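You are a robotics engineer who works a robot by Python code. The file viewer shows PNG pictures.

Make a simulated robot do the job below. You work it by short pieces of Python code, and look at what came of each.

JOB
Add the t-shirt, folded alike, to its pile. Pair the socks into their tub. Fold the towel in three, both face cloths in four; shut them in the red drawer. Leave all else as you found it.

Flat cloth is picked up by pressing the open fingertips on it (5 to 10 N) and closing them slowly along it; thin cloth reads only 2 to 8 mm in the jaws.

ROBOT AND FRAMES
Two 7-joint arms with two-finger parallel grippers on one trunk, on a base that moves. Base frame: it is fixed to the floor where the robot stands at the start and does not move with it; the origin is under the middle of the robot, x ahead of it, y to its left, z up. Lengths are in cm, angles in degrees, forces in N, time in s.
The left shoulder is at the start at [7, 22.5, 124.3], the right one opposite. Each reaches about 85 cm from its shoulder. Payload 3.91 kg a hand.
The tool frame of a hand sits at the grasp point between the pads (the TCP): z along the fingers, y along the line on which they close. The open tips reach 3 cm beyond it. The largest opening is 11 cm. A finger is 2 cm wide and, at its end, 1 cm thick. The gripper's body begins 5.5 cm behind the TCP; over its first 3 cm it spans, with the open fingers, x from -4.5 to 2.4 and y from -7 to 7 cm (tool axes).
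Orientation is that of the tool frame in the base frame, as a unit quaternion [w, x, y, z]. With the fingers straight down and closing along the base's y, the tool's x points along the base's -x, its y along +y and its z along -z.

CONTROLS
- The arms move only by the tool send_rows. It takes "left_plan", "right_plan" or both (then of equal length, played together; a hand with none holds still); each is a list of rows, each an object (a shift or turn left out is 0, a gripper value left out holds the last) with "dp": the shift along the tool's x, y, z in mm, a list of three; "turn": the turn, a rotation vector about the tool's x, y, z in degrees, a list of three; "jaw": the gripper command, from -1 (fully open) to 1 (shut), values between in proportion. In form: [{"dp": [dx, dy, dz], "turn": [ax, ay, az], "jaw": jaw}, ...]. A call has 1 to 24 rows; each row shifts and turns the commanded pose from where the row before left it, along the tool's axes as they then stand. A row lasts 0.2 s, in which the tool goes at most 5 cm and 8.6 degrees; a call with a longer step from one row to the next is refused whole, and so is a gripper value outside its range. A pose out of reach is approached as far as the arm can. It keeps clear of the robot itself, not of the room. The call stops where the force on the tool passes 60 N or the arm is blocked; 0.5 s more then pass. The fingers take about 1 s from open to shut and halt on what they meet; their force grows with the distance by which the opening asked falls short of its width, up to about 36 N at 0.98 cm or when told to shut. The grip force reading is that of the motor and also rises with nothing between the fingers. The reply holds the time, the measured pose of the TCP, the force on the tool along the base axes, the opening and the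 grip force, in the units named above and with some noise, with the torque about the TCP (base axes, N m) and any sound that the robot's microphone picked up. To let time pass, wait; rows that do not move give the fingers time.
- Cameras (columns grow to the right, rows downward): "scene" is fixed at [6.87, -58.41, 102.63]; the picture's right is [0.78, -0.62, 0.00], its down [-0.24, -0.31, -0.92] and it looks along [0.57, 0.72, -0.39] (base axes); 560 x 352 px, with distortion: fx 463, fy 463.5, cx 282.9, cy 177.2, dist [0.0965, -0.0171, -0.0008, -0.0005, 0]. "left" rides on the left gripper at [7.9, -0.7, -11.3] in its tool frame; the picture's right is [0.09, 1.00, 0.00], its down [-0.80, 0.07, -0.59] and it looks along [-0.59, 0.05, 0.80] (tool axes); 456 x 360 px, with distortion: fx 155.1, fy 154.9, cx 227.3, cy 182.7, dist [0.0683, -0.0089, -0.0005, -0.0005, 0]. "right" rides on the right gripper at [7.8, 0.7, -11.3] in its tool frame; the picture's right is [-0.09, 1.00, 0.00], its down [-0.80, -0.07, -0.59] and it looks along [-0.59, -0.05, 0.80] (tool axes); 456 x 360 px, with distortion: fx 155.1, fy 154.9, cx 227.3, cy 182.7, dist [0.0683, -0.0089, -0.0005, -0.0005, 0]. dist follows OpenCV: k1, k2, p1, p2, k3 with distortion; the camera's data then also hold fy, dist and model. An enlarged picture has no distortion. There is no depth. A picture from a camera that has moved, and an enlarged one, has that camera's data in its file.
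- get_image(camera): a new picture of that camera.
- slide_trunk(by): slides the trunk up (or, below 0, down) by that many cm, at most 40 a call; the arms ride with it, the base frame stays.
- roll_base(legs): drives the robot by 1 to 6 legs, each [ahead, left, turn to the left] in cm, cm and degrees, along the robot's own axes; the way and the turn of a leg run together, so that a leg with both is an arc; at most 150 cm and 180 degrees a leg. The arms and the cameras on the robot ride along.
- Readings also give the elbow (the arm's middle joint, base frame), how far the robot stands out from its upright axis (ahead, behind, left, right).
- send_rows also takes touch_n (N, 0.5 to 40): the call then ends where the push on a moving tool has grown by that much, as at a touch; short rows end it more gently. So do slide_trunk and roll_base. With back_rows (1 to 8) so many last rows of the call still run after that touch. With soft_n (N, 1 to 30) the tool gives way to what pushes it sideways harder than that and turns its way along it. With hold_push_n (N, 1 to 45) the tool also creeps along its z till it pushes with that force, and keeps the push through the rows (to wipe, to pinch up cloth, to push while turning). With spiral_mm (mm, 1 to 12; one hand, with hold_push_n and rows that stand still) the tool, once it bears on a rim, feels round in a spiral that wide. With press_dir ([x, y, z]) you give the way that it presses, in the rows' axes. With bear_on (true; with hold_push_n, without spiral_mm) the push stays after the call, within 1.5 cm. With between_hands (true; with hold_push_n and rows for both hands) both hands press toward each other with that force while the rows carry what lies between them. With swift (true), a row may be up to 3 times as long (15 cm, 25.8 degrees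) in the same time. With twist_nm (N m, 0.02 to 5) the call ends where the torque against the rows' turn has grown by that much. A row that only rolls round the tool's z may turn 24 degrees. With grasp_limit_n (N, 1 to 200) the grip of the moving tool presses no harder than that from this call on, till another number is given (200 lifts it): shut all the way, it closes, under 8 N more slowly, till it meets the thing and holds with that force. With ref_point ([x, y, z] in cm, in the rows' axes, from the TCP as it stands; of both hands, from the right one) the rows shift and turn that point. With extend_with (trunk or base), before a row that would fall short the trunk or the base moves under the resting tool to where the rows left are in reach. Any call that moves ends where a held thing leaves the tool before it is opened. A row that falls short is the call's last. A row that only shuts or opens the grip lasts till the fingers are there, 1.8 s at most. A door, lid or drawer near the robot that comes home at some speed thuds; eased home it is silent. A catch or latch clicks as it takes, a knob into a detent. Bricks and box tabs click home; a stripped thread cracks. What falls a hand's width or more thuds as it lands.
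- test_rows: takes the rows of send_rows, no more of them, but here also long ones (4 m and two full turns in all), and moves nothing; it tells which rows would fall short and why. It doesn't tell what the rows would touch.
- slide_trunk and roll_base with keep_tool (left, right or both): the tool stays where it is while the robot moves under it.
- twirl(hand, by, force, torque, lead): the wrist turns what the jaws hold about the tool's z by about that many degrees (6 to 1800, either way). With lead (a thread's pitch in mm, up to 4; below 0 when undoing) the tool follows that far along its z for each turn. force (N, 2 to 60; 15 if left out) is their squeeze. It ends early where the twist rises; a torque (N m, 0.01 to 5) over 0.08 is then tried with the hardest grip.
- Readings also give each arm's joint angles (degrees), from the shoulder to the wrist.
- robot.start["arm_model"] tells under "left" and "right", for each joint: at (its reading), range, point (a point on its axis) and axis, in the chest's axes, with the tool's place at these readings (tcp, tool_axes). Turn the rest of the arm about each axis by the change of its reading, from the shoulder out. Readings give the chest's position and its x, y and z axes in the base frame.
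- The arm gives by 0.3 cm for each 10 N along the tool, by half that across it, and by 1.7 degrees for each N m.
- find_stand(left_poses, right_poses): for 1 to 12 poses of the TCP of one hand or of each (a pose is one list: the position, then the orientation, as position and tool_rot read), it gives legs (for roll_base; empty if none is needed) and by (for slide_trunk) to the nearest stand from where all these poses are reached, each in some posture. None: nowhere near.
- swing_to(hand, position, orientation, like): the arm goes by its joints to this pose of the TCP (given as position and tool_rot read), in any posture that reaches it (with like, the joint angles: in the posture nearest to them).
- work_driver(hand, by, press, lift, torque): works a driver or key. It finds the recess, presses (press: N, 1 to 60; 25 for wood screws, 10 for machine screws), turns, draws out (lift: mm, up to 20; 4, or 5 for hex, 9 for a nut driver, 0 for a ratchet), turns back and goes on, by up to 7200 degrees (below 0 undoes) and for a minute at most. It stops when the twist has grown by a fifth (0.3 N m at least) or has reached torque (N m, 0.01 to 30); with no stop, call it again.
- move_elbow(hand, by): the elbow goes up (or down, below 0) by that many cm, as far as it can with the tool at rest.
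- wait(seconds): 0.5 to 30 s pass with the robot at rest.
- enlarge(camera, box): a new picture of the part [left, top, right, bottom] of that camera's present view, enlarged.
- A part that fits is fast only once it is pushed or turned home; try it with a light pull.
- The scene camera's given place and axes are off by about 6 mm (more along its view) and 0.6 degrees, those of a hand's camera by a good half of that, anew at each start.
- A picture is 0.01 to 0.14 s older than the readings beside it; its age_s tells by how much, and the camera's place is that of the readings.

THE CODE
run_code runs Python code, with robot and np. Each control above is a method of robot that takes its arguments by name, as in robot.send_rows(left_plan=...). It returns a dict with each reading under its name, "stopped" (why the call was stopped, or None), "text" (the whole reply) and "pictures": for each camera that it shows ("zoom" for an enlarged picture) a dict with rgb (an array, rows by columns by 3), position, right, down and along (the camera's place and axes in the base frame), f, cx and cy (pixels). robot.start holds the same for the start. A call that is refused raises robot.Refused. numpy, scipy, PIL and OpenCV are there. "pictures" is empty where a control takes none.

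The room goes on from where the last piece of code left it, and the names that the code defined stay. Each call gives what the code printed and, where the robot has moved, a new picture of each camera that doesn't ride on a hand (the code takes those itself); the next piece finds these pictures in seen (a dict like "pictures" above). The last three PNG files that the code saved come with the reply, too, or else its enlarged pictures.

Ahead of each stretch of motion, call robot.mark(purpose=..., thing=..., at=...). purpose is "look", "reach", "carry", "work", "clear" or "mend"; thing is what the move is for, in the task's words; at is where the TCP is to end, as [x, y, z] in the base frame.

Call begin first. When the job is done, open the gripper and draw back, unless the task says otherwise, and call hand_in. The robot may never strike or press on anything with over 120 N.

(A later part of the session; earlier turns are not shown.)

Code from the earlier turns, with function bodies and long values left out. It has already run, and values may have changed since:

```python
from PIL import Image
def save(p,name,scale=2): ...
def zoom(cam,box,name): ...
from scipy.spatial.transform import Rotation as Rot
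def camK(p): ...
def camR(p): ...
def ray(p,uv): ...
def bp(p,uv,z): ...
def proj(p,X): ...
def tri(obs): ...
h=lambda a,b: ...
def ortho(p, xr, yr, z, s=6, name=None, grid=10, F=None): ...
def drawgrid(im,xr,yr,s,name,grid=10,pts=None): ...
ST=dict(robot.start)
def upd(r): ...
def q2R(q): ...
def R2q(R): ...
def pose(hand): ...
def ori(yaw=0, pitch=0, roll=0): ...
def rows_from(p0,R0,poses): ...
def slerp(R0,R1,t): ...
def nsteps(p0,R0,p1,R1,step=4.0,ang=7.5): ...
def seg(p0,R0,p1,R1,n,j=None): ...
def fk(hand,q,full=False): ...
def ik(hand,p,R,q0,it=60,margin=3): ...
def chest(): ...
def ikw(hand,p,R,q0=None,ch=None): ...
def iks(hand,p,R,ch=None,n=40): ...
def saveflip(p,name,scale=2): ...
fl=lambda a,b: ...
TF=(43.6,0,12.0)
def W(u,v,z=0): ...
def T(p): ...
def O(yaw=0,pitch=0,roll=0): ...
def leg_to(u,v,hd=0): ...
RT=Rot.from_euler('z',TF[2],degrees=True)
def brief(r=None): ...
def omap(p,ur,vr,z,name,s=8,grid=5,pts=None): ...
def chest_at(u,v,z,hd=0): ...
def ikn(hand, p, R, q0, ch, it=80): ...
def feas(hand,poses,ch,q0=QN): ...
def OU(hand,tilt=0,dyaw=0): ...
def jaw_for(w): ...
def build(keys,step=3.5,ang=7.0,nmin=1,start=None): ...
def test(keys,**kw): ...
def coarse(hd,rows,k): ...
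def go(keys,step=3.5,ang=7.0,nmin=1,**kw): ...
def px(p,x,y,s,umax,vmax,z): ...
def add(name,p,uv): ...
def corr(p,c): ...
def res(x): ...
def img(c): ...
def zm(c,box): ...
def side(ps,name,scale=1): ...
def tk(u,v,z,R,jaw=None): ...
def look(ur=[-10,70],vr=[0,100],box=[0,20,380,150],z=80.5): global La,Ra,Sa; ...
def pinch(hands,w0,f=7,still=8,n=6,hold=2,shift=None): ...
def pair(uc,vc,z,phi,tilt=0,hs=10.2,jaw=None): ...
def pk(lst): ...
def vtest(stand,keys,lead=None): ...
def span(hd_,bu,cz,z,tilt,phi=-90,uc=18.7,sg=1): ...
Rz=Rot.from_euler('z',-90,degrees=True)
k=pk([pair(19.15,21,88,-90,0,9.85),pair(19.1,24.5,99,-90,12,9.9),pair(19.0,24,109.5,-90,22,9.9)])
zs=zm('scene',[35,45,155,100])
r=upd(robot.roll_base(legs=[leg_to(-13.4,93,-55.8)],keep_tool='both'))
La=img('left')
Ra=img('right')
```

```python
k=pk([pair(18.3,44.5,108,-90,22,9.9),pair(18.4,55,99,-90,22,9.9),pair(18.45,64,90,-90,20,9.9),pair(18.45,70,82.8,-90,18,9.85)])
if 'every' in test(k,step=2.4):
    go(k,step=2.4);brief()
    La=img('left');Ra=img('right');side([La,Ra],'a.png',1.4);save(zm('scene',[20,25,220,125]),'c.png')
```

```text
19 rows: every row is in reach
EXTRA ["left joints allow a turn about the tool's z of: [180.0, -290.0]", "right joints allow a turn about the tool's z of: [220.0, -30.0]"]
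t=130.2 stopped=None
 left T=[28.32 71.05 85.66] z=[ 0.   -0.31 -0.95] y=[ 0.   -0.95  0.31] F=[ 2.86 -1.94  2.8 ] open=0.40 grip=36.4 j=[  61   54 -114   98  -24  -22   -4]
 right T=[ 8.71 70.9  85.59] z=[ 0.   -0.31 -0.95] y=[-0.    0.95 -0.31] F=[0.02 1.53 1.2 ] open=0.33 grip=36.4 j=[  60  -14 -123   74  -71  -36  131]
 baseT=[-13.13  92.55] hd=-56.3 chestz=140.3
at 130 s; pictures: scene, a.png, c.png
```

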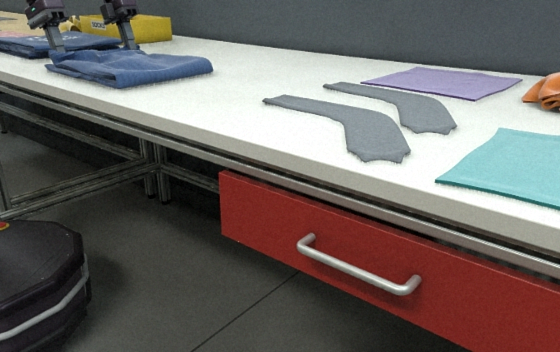

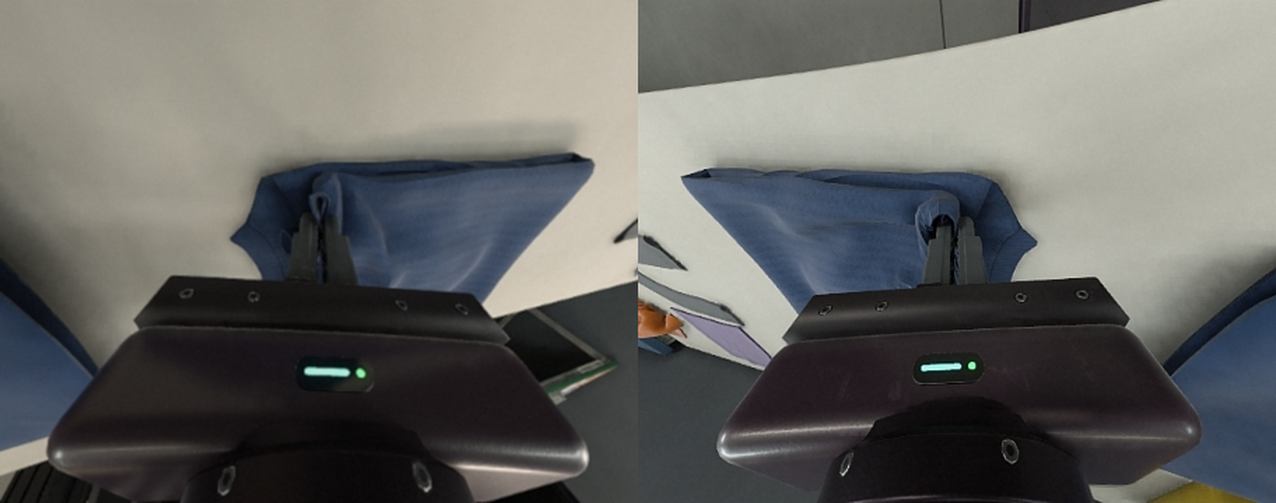

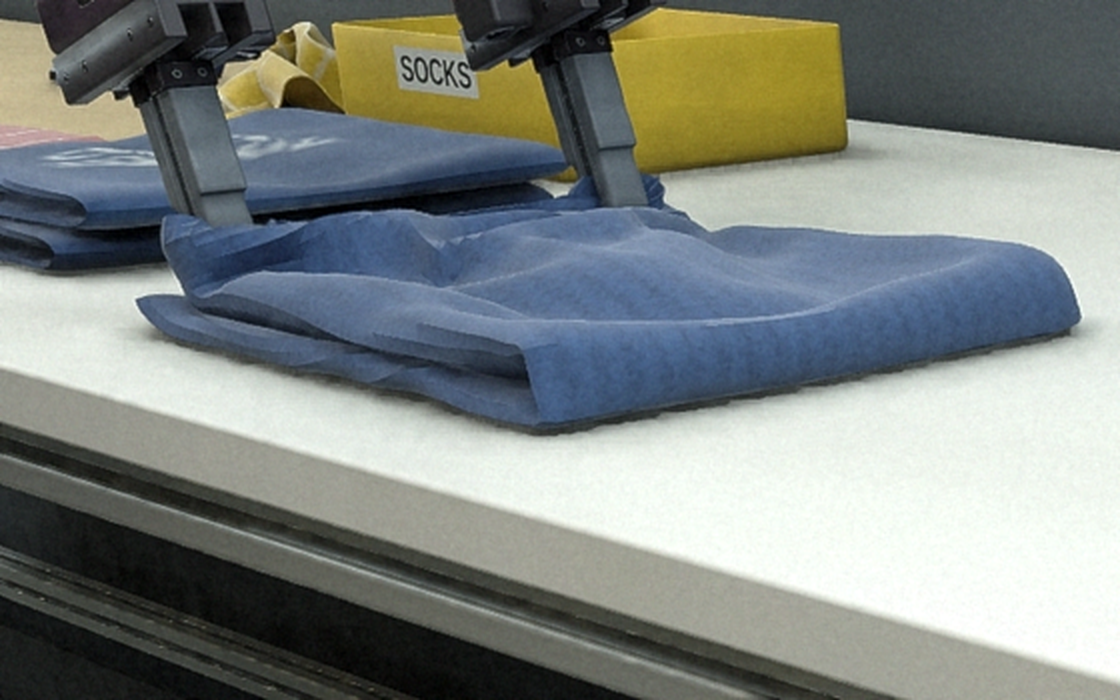

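```python
go(pk([pair(18.45,70.6,82.6,-90,18,9.9)]),step=1)
k=pk([pair(18.45,71,82.9,-90,18,9.9,jaw_for(2.5)),pair(18.45,72,83.8,-90,16,10.0,jaw_for(4.5)),pair(18.3,73,87.5,-90,14,10.6,jaw_for(6.5))])
if 'every' in test(k,step=1.2):
    go(k,step=1.2);brief()
    zl=zm('left',[110,60,350,210]);zr=zm('right',[110,60,350,210]);side([zl,zr],'a.png',1.4);save(zm('scene',[30,35,190,105]),'c.png')
    a=ortho(zl,[0,36],[58,82],81,22,F=TF);b=ortho(zr,[0,36],[58,82],81,22,F=TF)
    drawgrid(a,[0,36],[58,82],22,'t0.bmp',5);drawgrid(b,[0,36],[58,82],22,'t1.bmp',5)
    Image.fromarray(np.concatenate([np.array(Image.open('t%d.bmp'%i)) for i in(0,1)],1)).save('b.png')
```

```text
EXTRA ["left joints allow a turn about the tool's z of: [180.0, -290.0]", "right joints allow a turn about the tool's z of: [220.0, -30.0]"]
5 rows: every row is in reach
EXTRA ["left joints allow a turn about the tool's z of: [180.0, -180.0]", "right joints allow a turn about the tool's z of: [30.0, -90.0]"]
t=132.9 stopped=None
 left T=[28.91 73.69 90.42] z=[ 0.   -0.24 -0.97] y=[ 0.   -0.97  0.24] F=[ 0.52 -0.93 -0.6 ] open=6.51 grip=0.1 j=[  68   61 -114  107  -35  -23    1]
 right T=[ 7.72 73.73 90.49] z=[-0.   -0.24 -0.97] y=[ 0.    0.97 -0.24] F=[-0.65 -0.17 -3.1 ] open=6.49 grip=0.0 j=[  62  -11 -115   86  -80  -35  138]
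 baseT=[-13.13  92.55] hd=-56.3 chestz=140.2
at 133 s; pictures: scene, a.png, c.png, b.png
```

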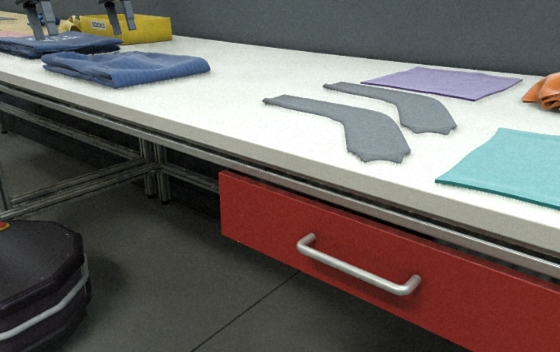

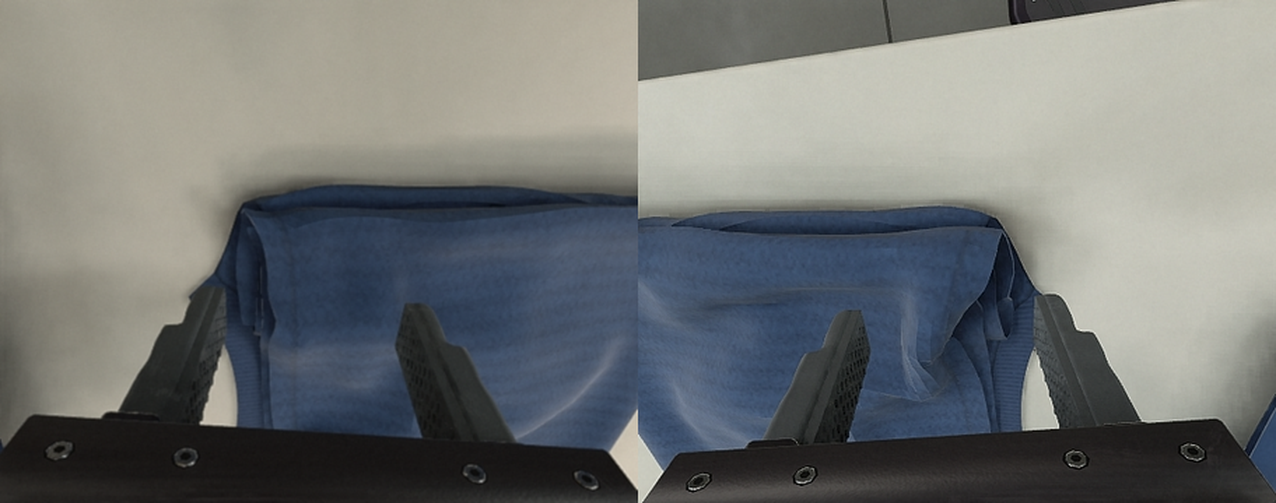

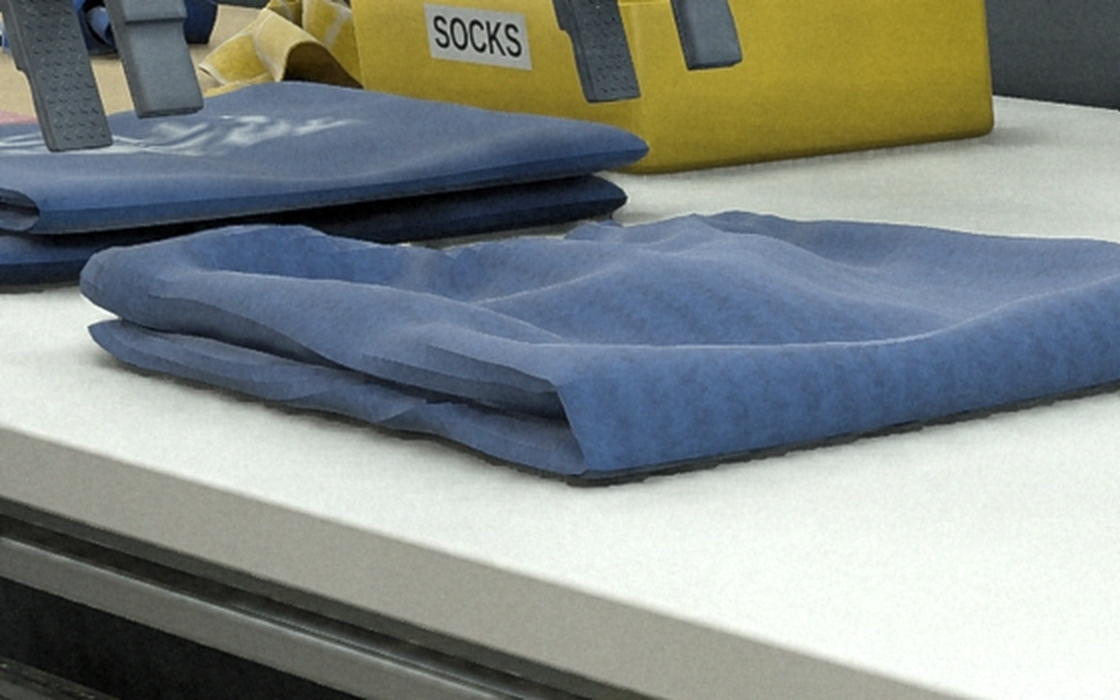

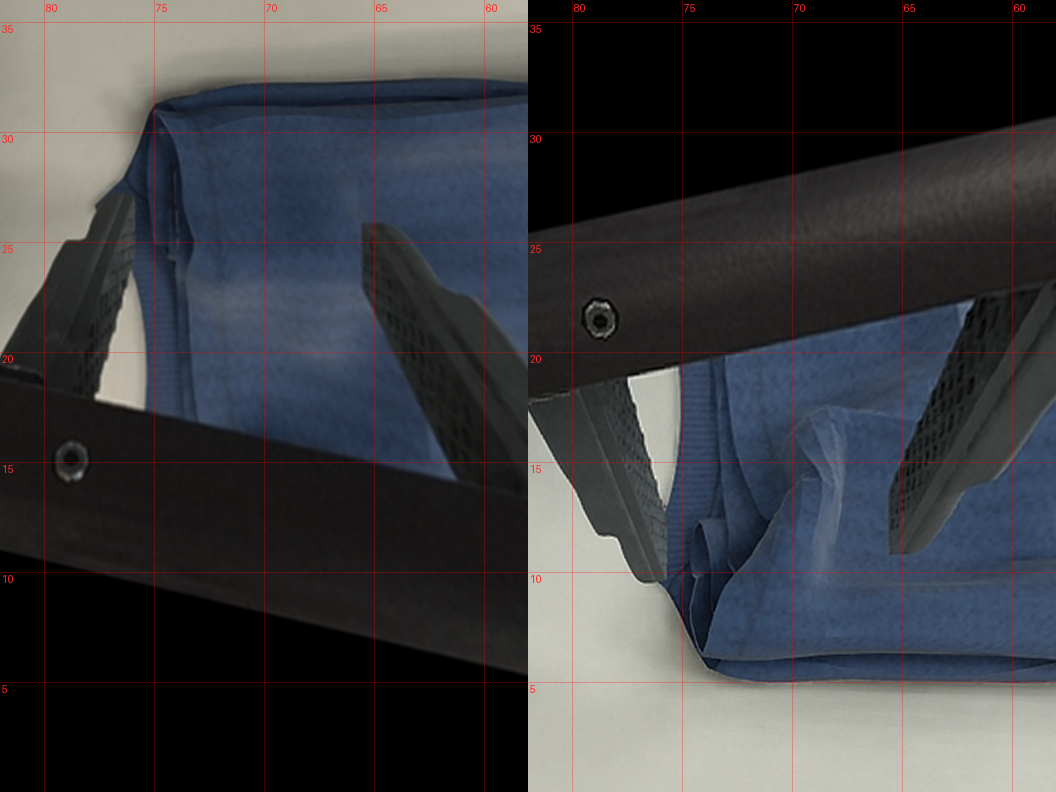

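```python
robot.mark(purpose='reach',thing='the folded t-shirt (both corners of its open end)',at=list(W(29,73.7,84)))
k={'left':[tk(29,73.7,81.5,Rz*OU('left',11))],'right':[tk(7.8,73.1,81.5,Rz*OU('right',11))]}
if 'every' in test(k):
    go(k,step=2)
    pinch(['left','right'],6.5,f=7,still=5,n=8,shift={'left':(0,-2.4),'right':(0,-2.4)})
    a=zm('left',[130,60,330,220]);b=zm('right',[130,60,330,220]);side([a,b],'a.png',1.4);save(zm('scene',[30,35,190,105]),'c.png')
```

```text
2 rows: every row is in reach
EXTRA ["left joints allow a turn about the tool's z of: [180.0, -190.0]", "right joints allow a turn about the tool's z of: [220.0, -50.0]"]
[]
t=138.8 stopped=None
 left T=[29.08 71.79 83.96] z=[-0.   -0.19 -0.98] y=[ 0.   -0.98  0.19] F=[2.38 2.05 6.5 ] open=0.64 grip=25.6 j=[  61   50 -113   92  -33  -20    0]
 right T=[ 7.83 71.28 83.85] z=[ 0.   -0.19 -0.98] y=[-0.01  0.98 -0.19] F=[0.93 2.46 6.3 ] open=0.70 grip=25.5 j=[  58   -8 -120   76  -64  -34  122]
 baseT=[-13.13  92.55] hd=-56.3 chestz=140.2
at 139 s; pictures: scene, a.png, c.png
```

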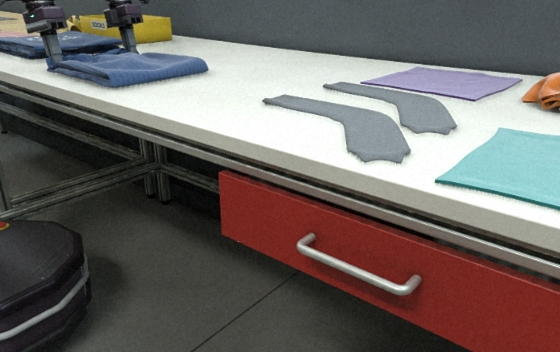

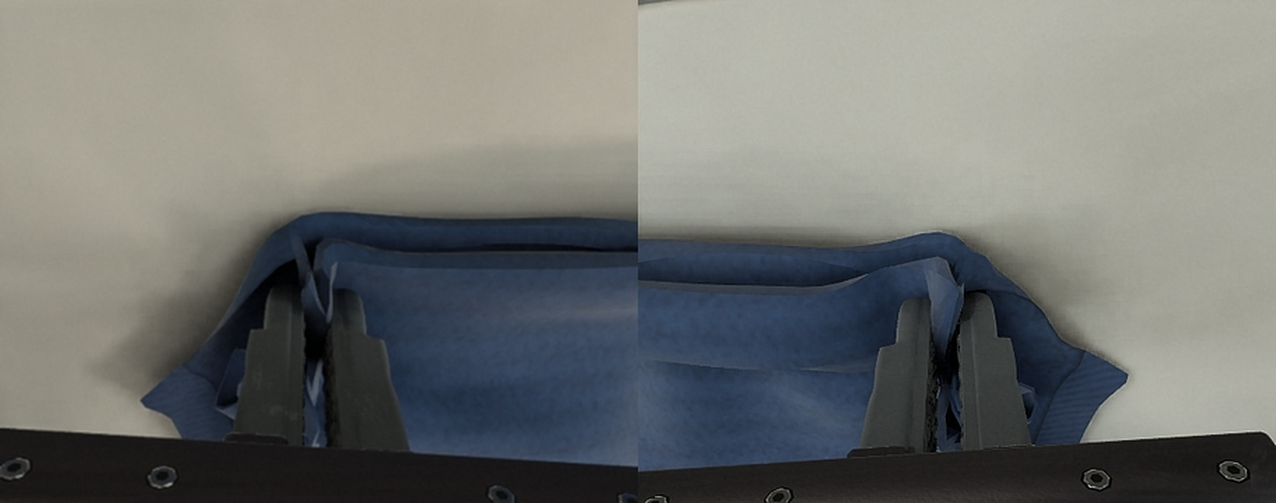

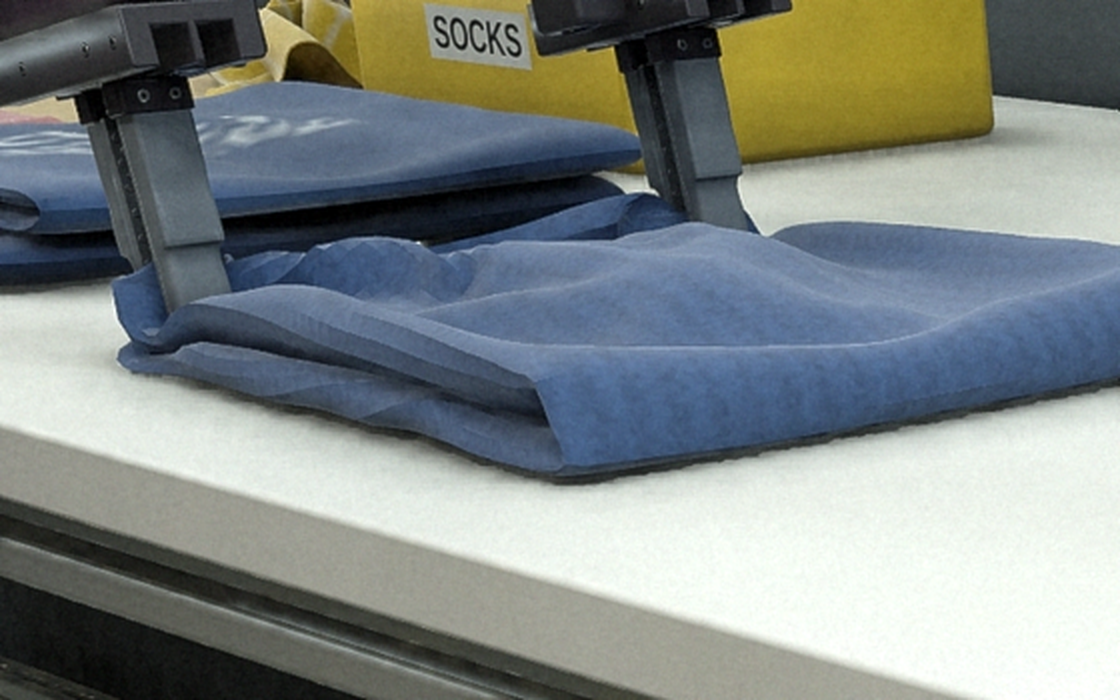

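```python
robot.mark(purpose='carry',thing='the folded t-shirt, to its pile',at=list(W(33,120,90)))
k={'left':[tk(29.1,70,86.5,Rz*OU('left',11))],'right':[tk(7.8,69.5,86.5,Rz*OU('right',11))]}
go(k,step=1.5);brief()
a=zm('left',[110,60,350,220]);b=zm('right',[110,60,350,220]);side([a,b],'a.png',1.4);save(zm('scene',[30,20,190,105]),'c.png')
```

```text
EXTRA ["left joints allow a turn about the tool's z of: [190.0, -180.0]", "right joints allow a turn about the tool's z of: [50.0, -130.0]"]
t=140.2 stopped=None
 left T=[29.04 70.5  89.26] z=[ 0.01 -0.19 -0.98] y=[ 0.   -0.98  0.19] F=[ 1.58 -0.74 -0.4 ] open=0.62 grip=25.0 j=[  66   54 -110  100  -41  -22    4]
 right T=[ 7.78 69.97 89.26] z=[ 0.   -0.19 -0.98] y=[ 0.    0.98 -0.19] F=[-0.02  1.33 -1.4 ] open=0.66 grip=23.4 j=[  63   -4 -114   86  -73  -34  128]
 baseT=[-13.14  92.54] hd=-56.3 chestz=140.2
at 141 s; pictures: scene, a.png, c.png
```

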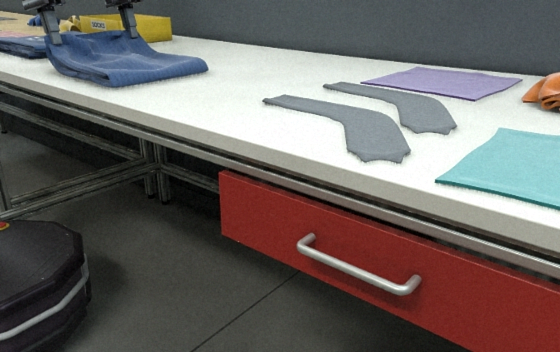

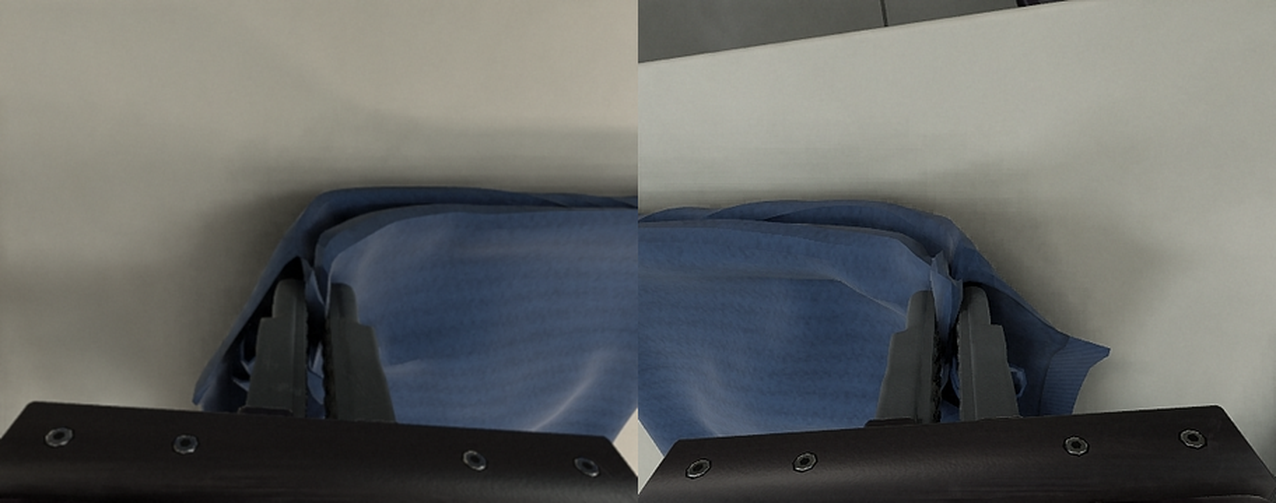

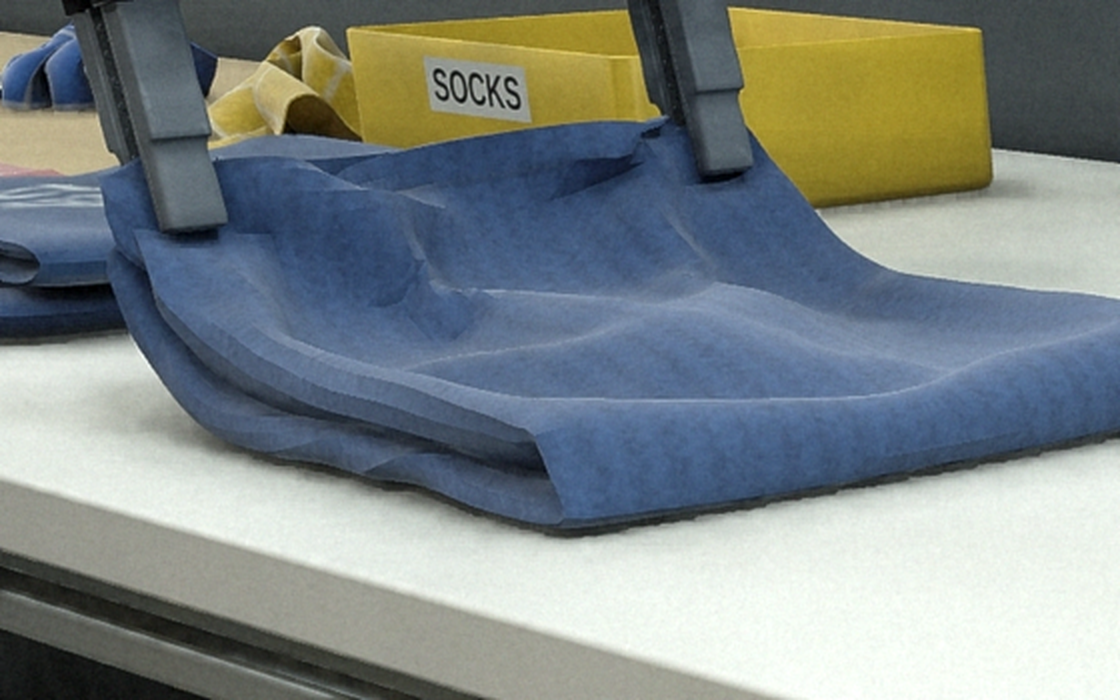

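```python
zs=zm('scene',[30,20,230,125]);save(zs,'c.png')
print(vtest((-13.1,92.5,-56.3,140.2),pk([pair(18.45,60,97,-90,15,10.6),pair(18.45,48,111,-90,22,10.6),pair(18.45,47,121,-90,28,10.6)])))
for hd_ in(45,55,65):
  for bv in(50,56):
    print(hd_,bv,vtest((-13,bv,hd_,140.2),pk([pair(23.2,87,121,90,28,10.6),pair(23.2,88,117,90,25,10.6),pair(23.2,96,110,90,20,10.6),pair(23.2,102,104,90,15,10.6),pair(23.2,106,100,90,12,10.6)])))
  for bv in(84,90,96):
    print('  ',hd_,bv,vtest((-13,bv,hd_,140.2),pk([pair(23.2,102,104,90,15,10.6),pair(23.2,106,100,90,12,10.6),pair(23.2,113,94,90,0,10.6),pair(23.2,120,87,90,-10,10.6),pair(23.2,120,87,90,-20,10.6),pair(23.2,123,90,90,-20,10.6)])))
```

```text
ok
45 50 right [4] (joint 3 at its end (1 is at the shoulder); sh)
45 56 right [4] (joint 3 at its end (1 is at the shoulder); sh)
   45 84 right [3, 4, 5] (joint 3 at its end (1 is at the shoulder); sh)
   45 90 left [0] (the arm would meet the robot's body; short by); right [4, 5] (joint 3 at its end (1 is at the shoulder); sh)
   45 96 left [0, 1] (the arm would meet the robot's body; short by)
55 50 right [4] (joint 3 at its end (1 is at the shoulder); sh)
55 56 ok
   55 84 left [0] (the arm would meet the robot's body; short by); right [4, 5] (joint 3 at its end (1 is at the shoulder); sh)
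   55 90 left [0, 1] (the arm would meet the robot's body; short by)
   55 96 left [0, 1, 2] (the arm would meet the robot's body; short by)
65 50 ok
65 56 left [0, 1] (the arm would meet the robot's body; short by)
   65 84 left [0, 1] (the arm would meet the robot's body; short by); right [5] (joint 3 at its end (1 is at the shoulder); sh)
   65 90 left [0, 1, 2] (the arm would meet the robot's body; short by)
   65 96 left [0, 1, 2] (the arm would meet the robot's body; short by)
at 147 s; pictures: scene, c.png
```

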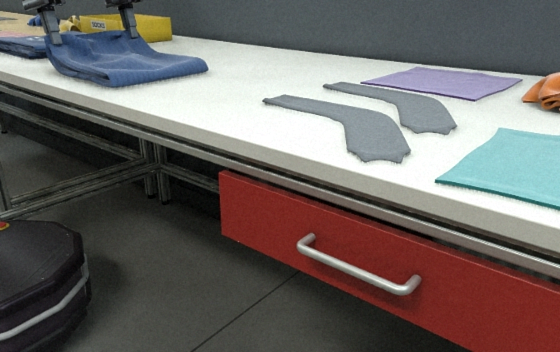

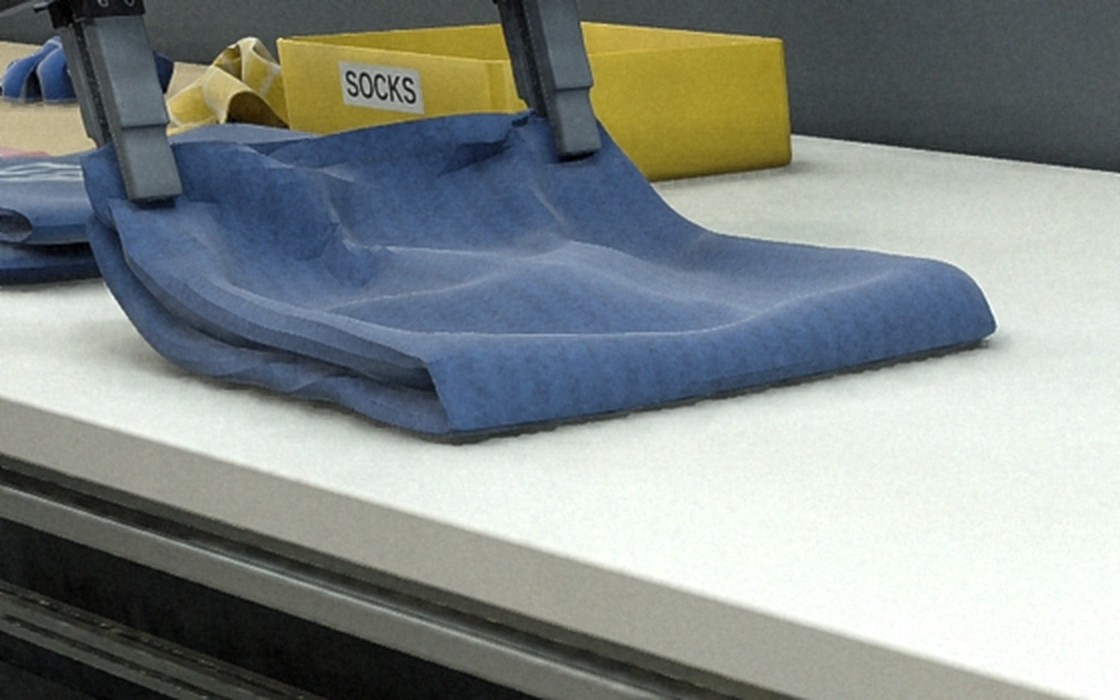

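```python
print('fold end',T(bp(zs,[h(452,432),h(995,330)],80.7)))
def baseT():
    b=ST['robot x, y, heading'];t=T([b[0],b[1],0]);return t[0],t[1],b[2]-TF[2]
def rel(stand,uc,vc,phi):
    bu,bv,bh=baseT();d=Rot.from_euler('z',bh-stand[2],degrees=True).apply([uc-stand[0],vc-stand[1],0])
    return bu+d[0],bv+d[1],phi-stand[2]+bh
SB=(-13,56,55)
u1,v1,ph1=rel(SB,23.2,87,90);print(u1,v1,ph1)
lst=[pair(18.45,60,97,-90,15,10.6),pair(18.45,49,111,-90,22,10.6),pair(18.45,48,119.5,-90,27,10.6)]
for s_ in(0.25,0.5,0.75,1.0):
    lst.append(pair(18.45+(u1-18.45)*s_,48+(v1-48)*s_,121.5,-90+(ph1+90)*s_,28,10.6))
k=pk(lst)
t=test(k,step=2.6,ang=6)
if 'every' in t:
    go(k,step=2.6,ang=6);brief();save(img('scene'),'c.png');side([img('left'),img('right')],'a.png',1.4)
```

```text
fold end [[ 4.79 42.44 80.7 ]
 [32.21 43.21 80.7 ]]
2.596544341373477 47.5554534435035 -21.299999999999997
rows 27 -> coarse test
27 rows: every row is in reach
EXTRA ["left joints allow a turn about the tool's z of: [210.0, -160.0]", "right joints allow a turn about the tool's z of: [40.0, -240.0]"]
EXTRA ["left joints allow a turn about the tool's z of: [80.0, -30.0]", "right joints allow a turn about the tool's z of: [150.0, -200.0]"]
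t=155.5 stopped=None
 left T=[  4.96  58.08 124.18] z=[ 0.44 -0.17 -0.88] y=[ 0.82 -0.33  0.47] F=[ 0.83 -0.89  0.5 ] open=0.57 grip=23.6 j=[ 133  -10 -106  107  -80   20  144]
 right T=[ -2.66  38.21 124.16] z=[ 0.44 -0.18 -0.88] y=[-0.82  0.32 -0.47] F=[ 0.99  0.81 -1.6 ] open=0.64 grip=22.7 j=[ 132   62 -125  118  -57    7   23]
 baseT=[-13.14  92.54] hd=-56.3 chestz=140.3
at 157 s; pictures: scene, c.png, a.png
```

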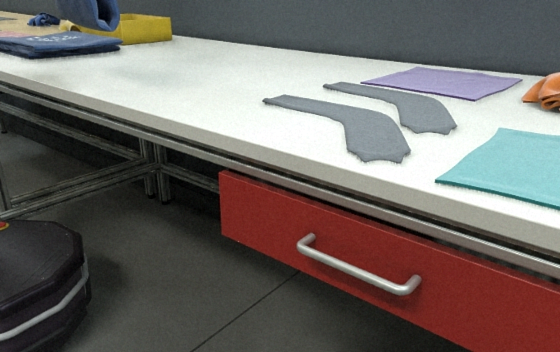

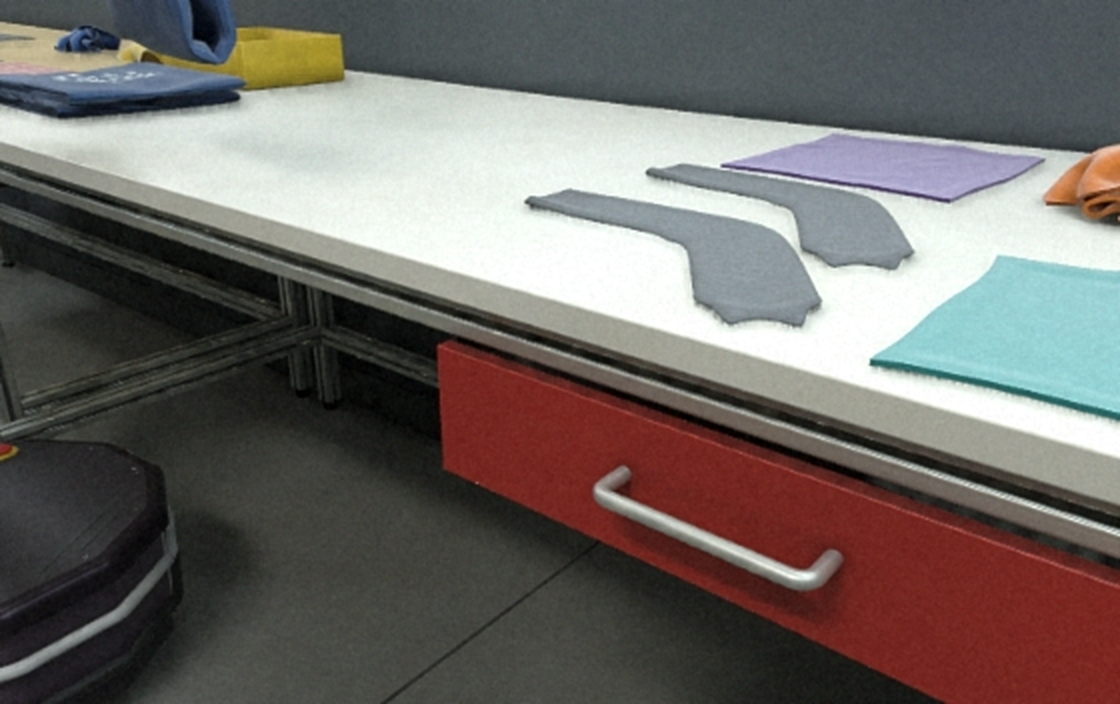

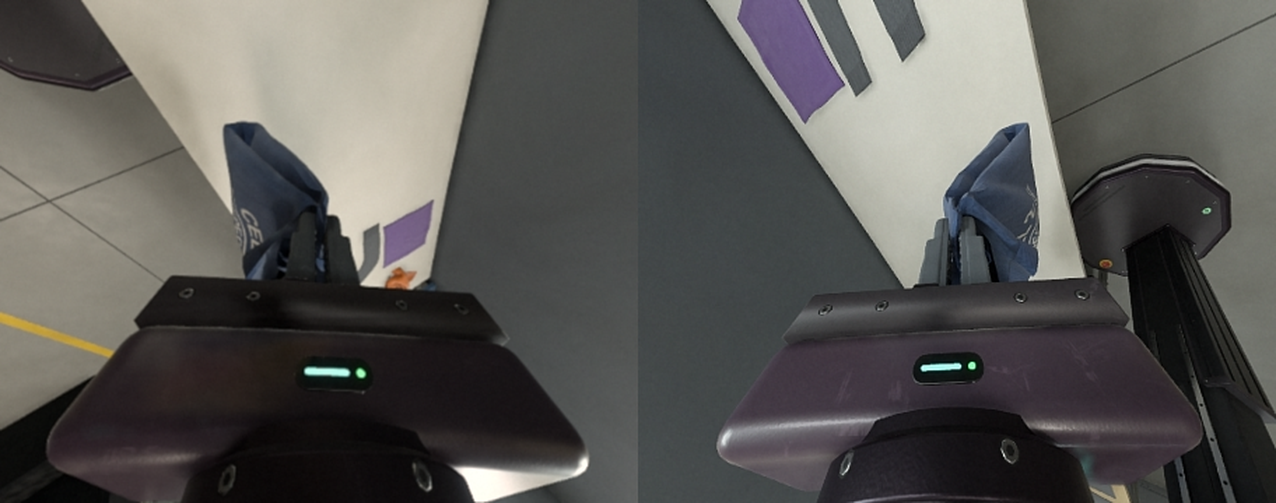

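```python
lg=leg_to(*SB);print(lg)
r=upd(robot.roll_base(legs=[lg]));print(r['stopped']);brief()
La=img('left');Ra=img('right');side([La,Ra],'a.png',1.4);zs=zm('scene',[0,0,160,80]);save(zs,'c.png')
a=ortho(La,[0,50],[75,135],83.5,10,F=TF);b=ortho(Ra,[0,50],[75,135],83.5,10,F=TF)
def two(a,b,ur,vr,s,name):
    drawgrid(a,ur,vr,s,'t0.bmp',5);drawgrid(b,ur,vr,s,'t1.bmp',5)
    Image.fromarray(np.concatenate([np.array(Image.open('t%d.bmp'%i)) for i in(0,1)],1)).save(name)
two(a,b,[0,50],[75,135],10,'b.png')
```

```text
[0.6479169332228856, -42.98658921148119, 111.3]
None
t=161.6 stopped=None
 left T=[ 12.99  83.73 124.18] z=[ 0.01  0.47 -0.88] y=[0.03 0.88 0.47] F=[0.28 0.35 0.  ] open=0.55 grip=21.8 j=[ 133  -10 -106  107  -80   20  145]
 right T=[ 34.35  83.23 124.2 ] z=[ 0.02  0.47 -0.88] y=[-0.03 -0.88 -0.47] F=[-0.29  0.57 -0.5 ] open=0.62 grip=21.7 j=[ 132   62 -125  118  -57    8   23]
 baseT=[-13.12  54.9 ] hd=53.7 chestz=140.3
at 162 s; pictures: scene, a.png, c.png, b.png
```

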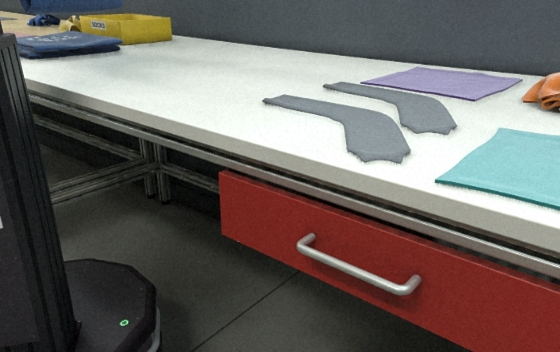

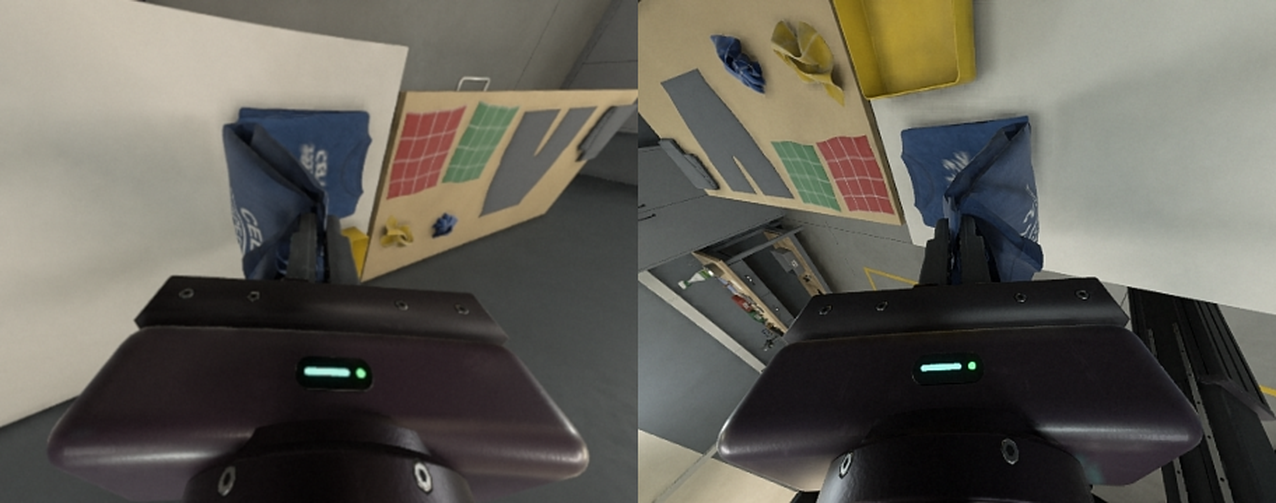

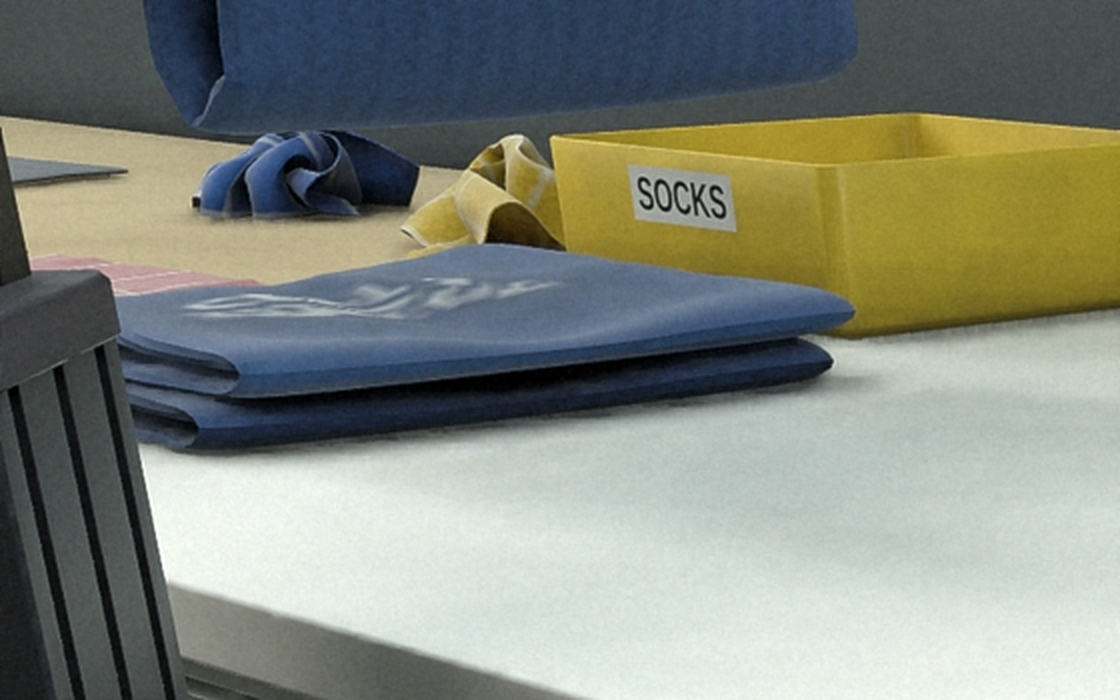

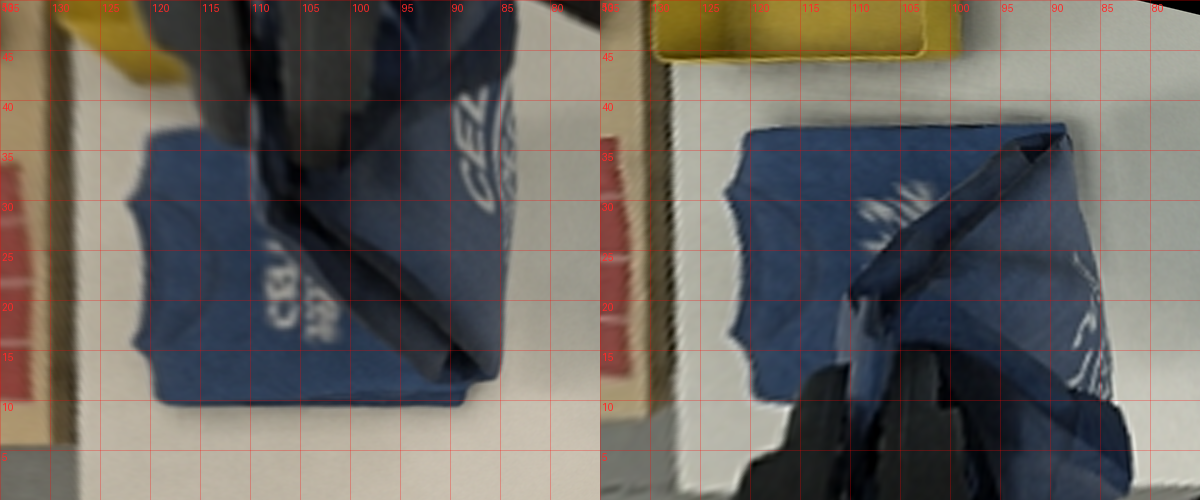

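```python
def hit_v(p,uv,v):
    o=T(np.array(p['position']));d=RT.inv().apply(ray(p,uv)[0]);return o+d*(v-o[1])/d[1]
def hit_u(p,uv,u):
    o=T(np.array(p['position']));d=RT.inv().apply(ray(p,uv)[0]);return o+d*(u-o[0])/d[0]
print(hit_v(zs,h(205,130),85.5),hit_v(zs,h(835,80),85.5),hit_v(zs,h(500,120),85.5),'pile top',hit_v(zs,h(225,350),90),hit_v(zs,h(810,287),90))
k=pk([pair(23.3,88,119,90,27,10.65),pair(23.3,88.6,114.3,90,25,10.65),pair(23.3,93,112,90,22,10.65),pair(23.3,99,107,90,18,10.65),pair(23.3,104.5,101.5,90,15,10.65)])
t=test(k,step=1.6)
```

```text
[10.   85.5  92.33] [36.06 85.5  92.91] [21.23 85.5  92.1 ] pile top [11.1  90.   84.01] [36.39 90.   84.17]
19 rows: every row is in reach
at 162 s; pictures: scene
```

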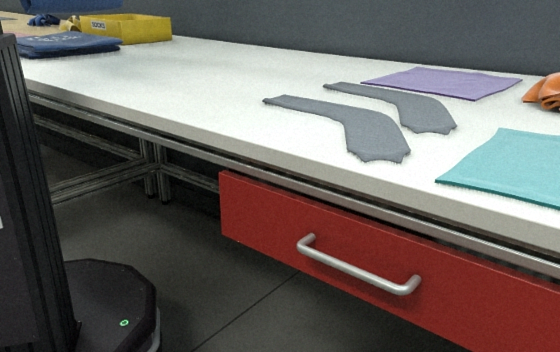

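```python
k=pk([pair(23.7,88,118.5,90,27,10.65),pair(23.7,88.6,113.2,90,25,10.65),pair(23.7,93,110.8,90,22,10.65),pair(23.7,99,105.8,90,18,10.65),pair(23.7,104.5,100.5,90,15,10.65)])
t=test(k,step=1.6)
if 'every' in t:
    go(k,step=1.6);brief()
    La=img('left');Ra=img('right');side([La,Ra],'a.png',1.4);zs=zm('scene',[0,0,160,80]);save(zs,'c.png')
    two(ortho(La,[0,50],[75,135],84.5,10,F=TF),ortho(Ra,[0,50],[75,135],84.5,10,F=TF),[0,50],[75,135],10,'b.png')
```

```text
20 rows: every row is in reach
EXTRA ["left joints allow a turn about the tool's z of: [290.0, -70.0]", "right joints allow a turn about the tool's z of: [320.0, -200.0]"]
t=167.6 stopped=None
 left T=[ 13.09 103.85 103.4 ] z=[ 0.    0.26 -0.97] y=[-0.    0.97  0.26] F=[-0.92  0.5   1.3 ] open=0.55 grip=22.0 j=[ 101    7 -129   82  -60    1  112]
 right T=[ 34.35 103.88 103.38] z=[ 0.    0.26 -0.96] y=[ 0.   -0.96 -0.26] F=[0.26 0.76 0.6 ] open=0.62 grip=21.5 j=[  92    9 -126   50  -46   19   16]
 baseT=[-13.14  54.91] hd=53.6 chestz=140.3
at 169 s; pictures: scene, a.png, c.png, b.png
```

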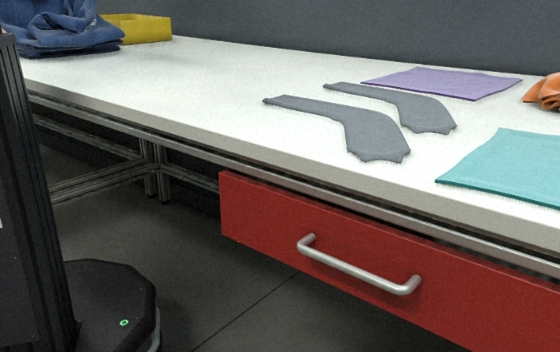

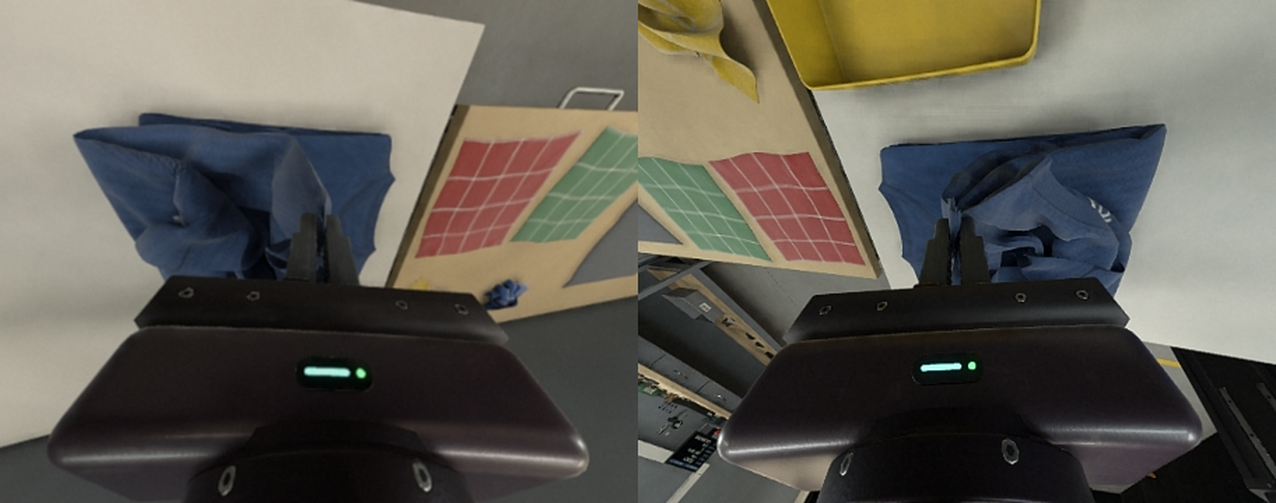

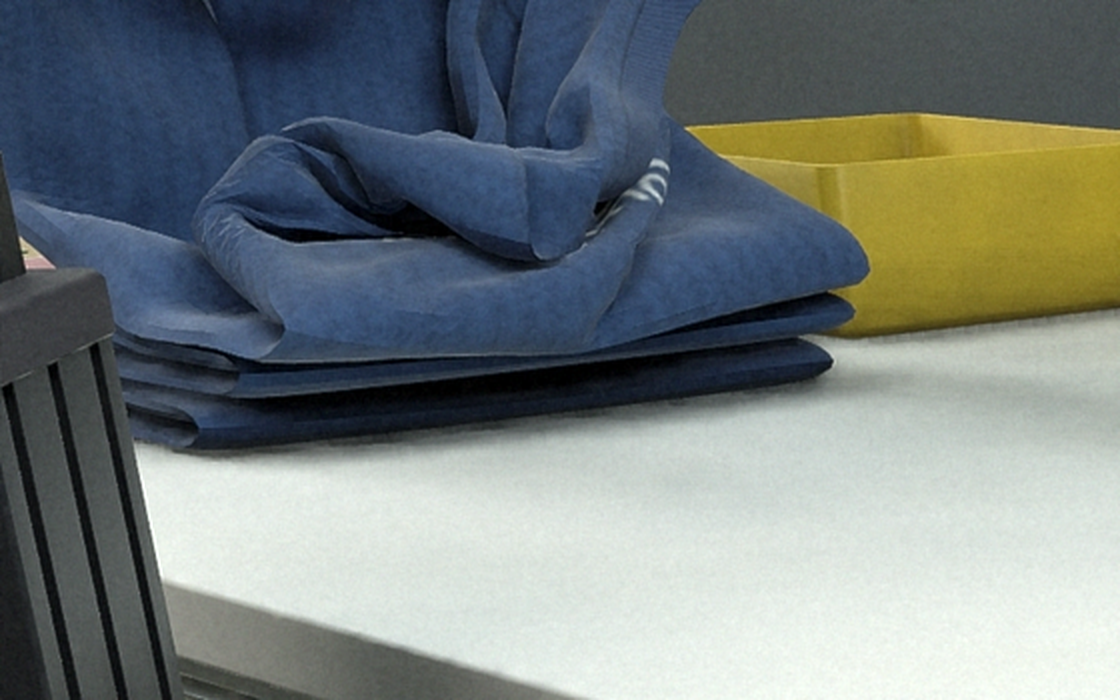

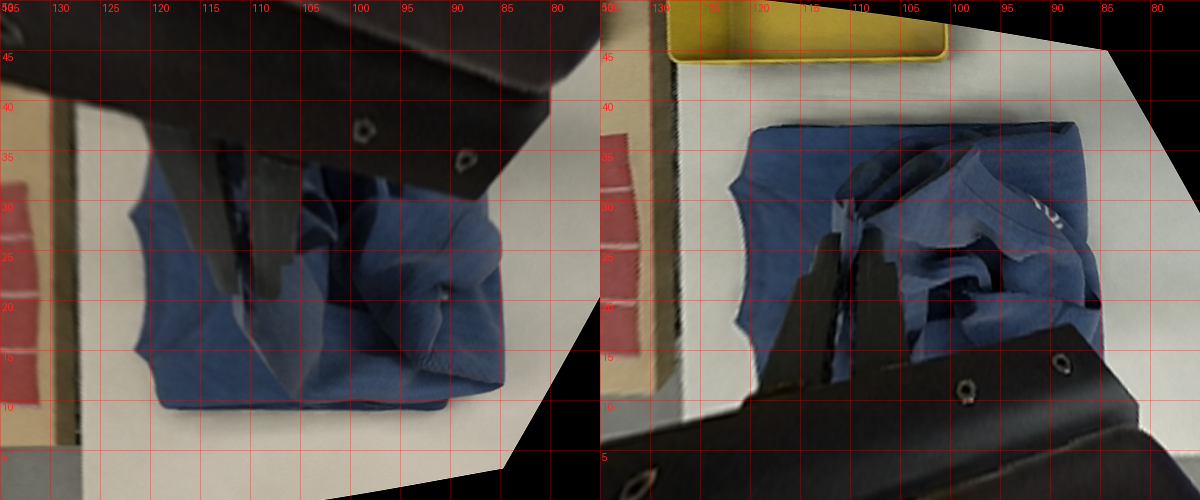

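```python
save(zm('left',[40,60,300,220]),'a.png');save(zm('right',[170,60,400,230]),'b.png');save(zm('scene',[0,0,140,70]),'c.png')
```

```text
at 169 s; pictures: a.png, b.png, c.png
```

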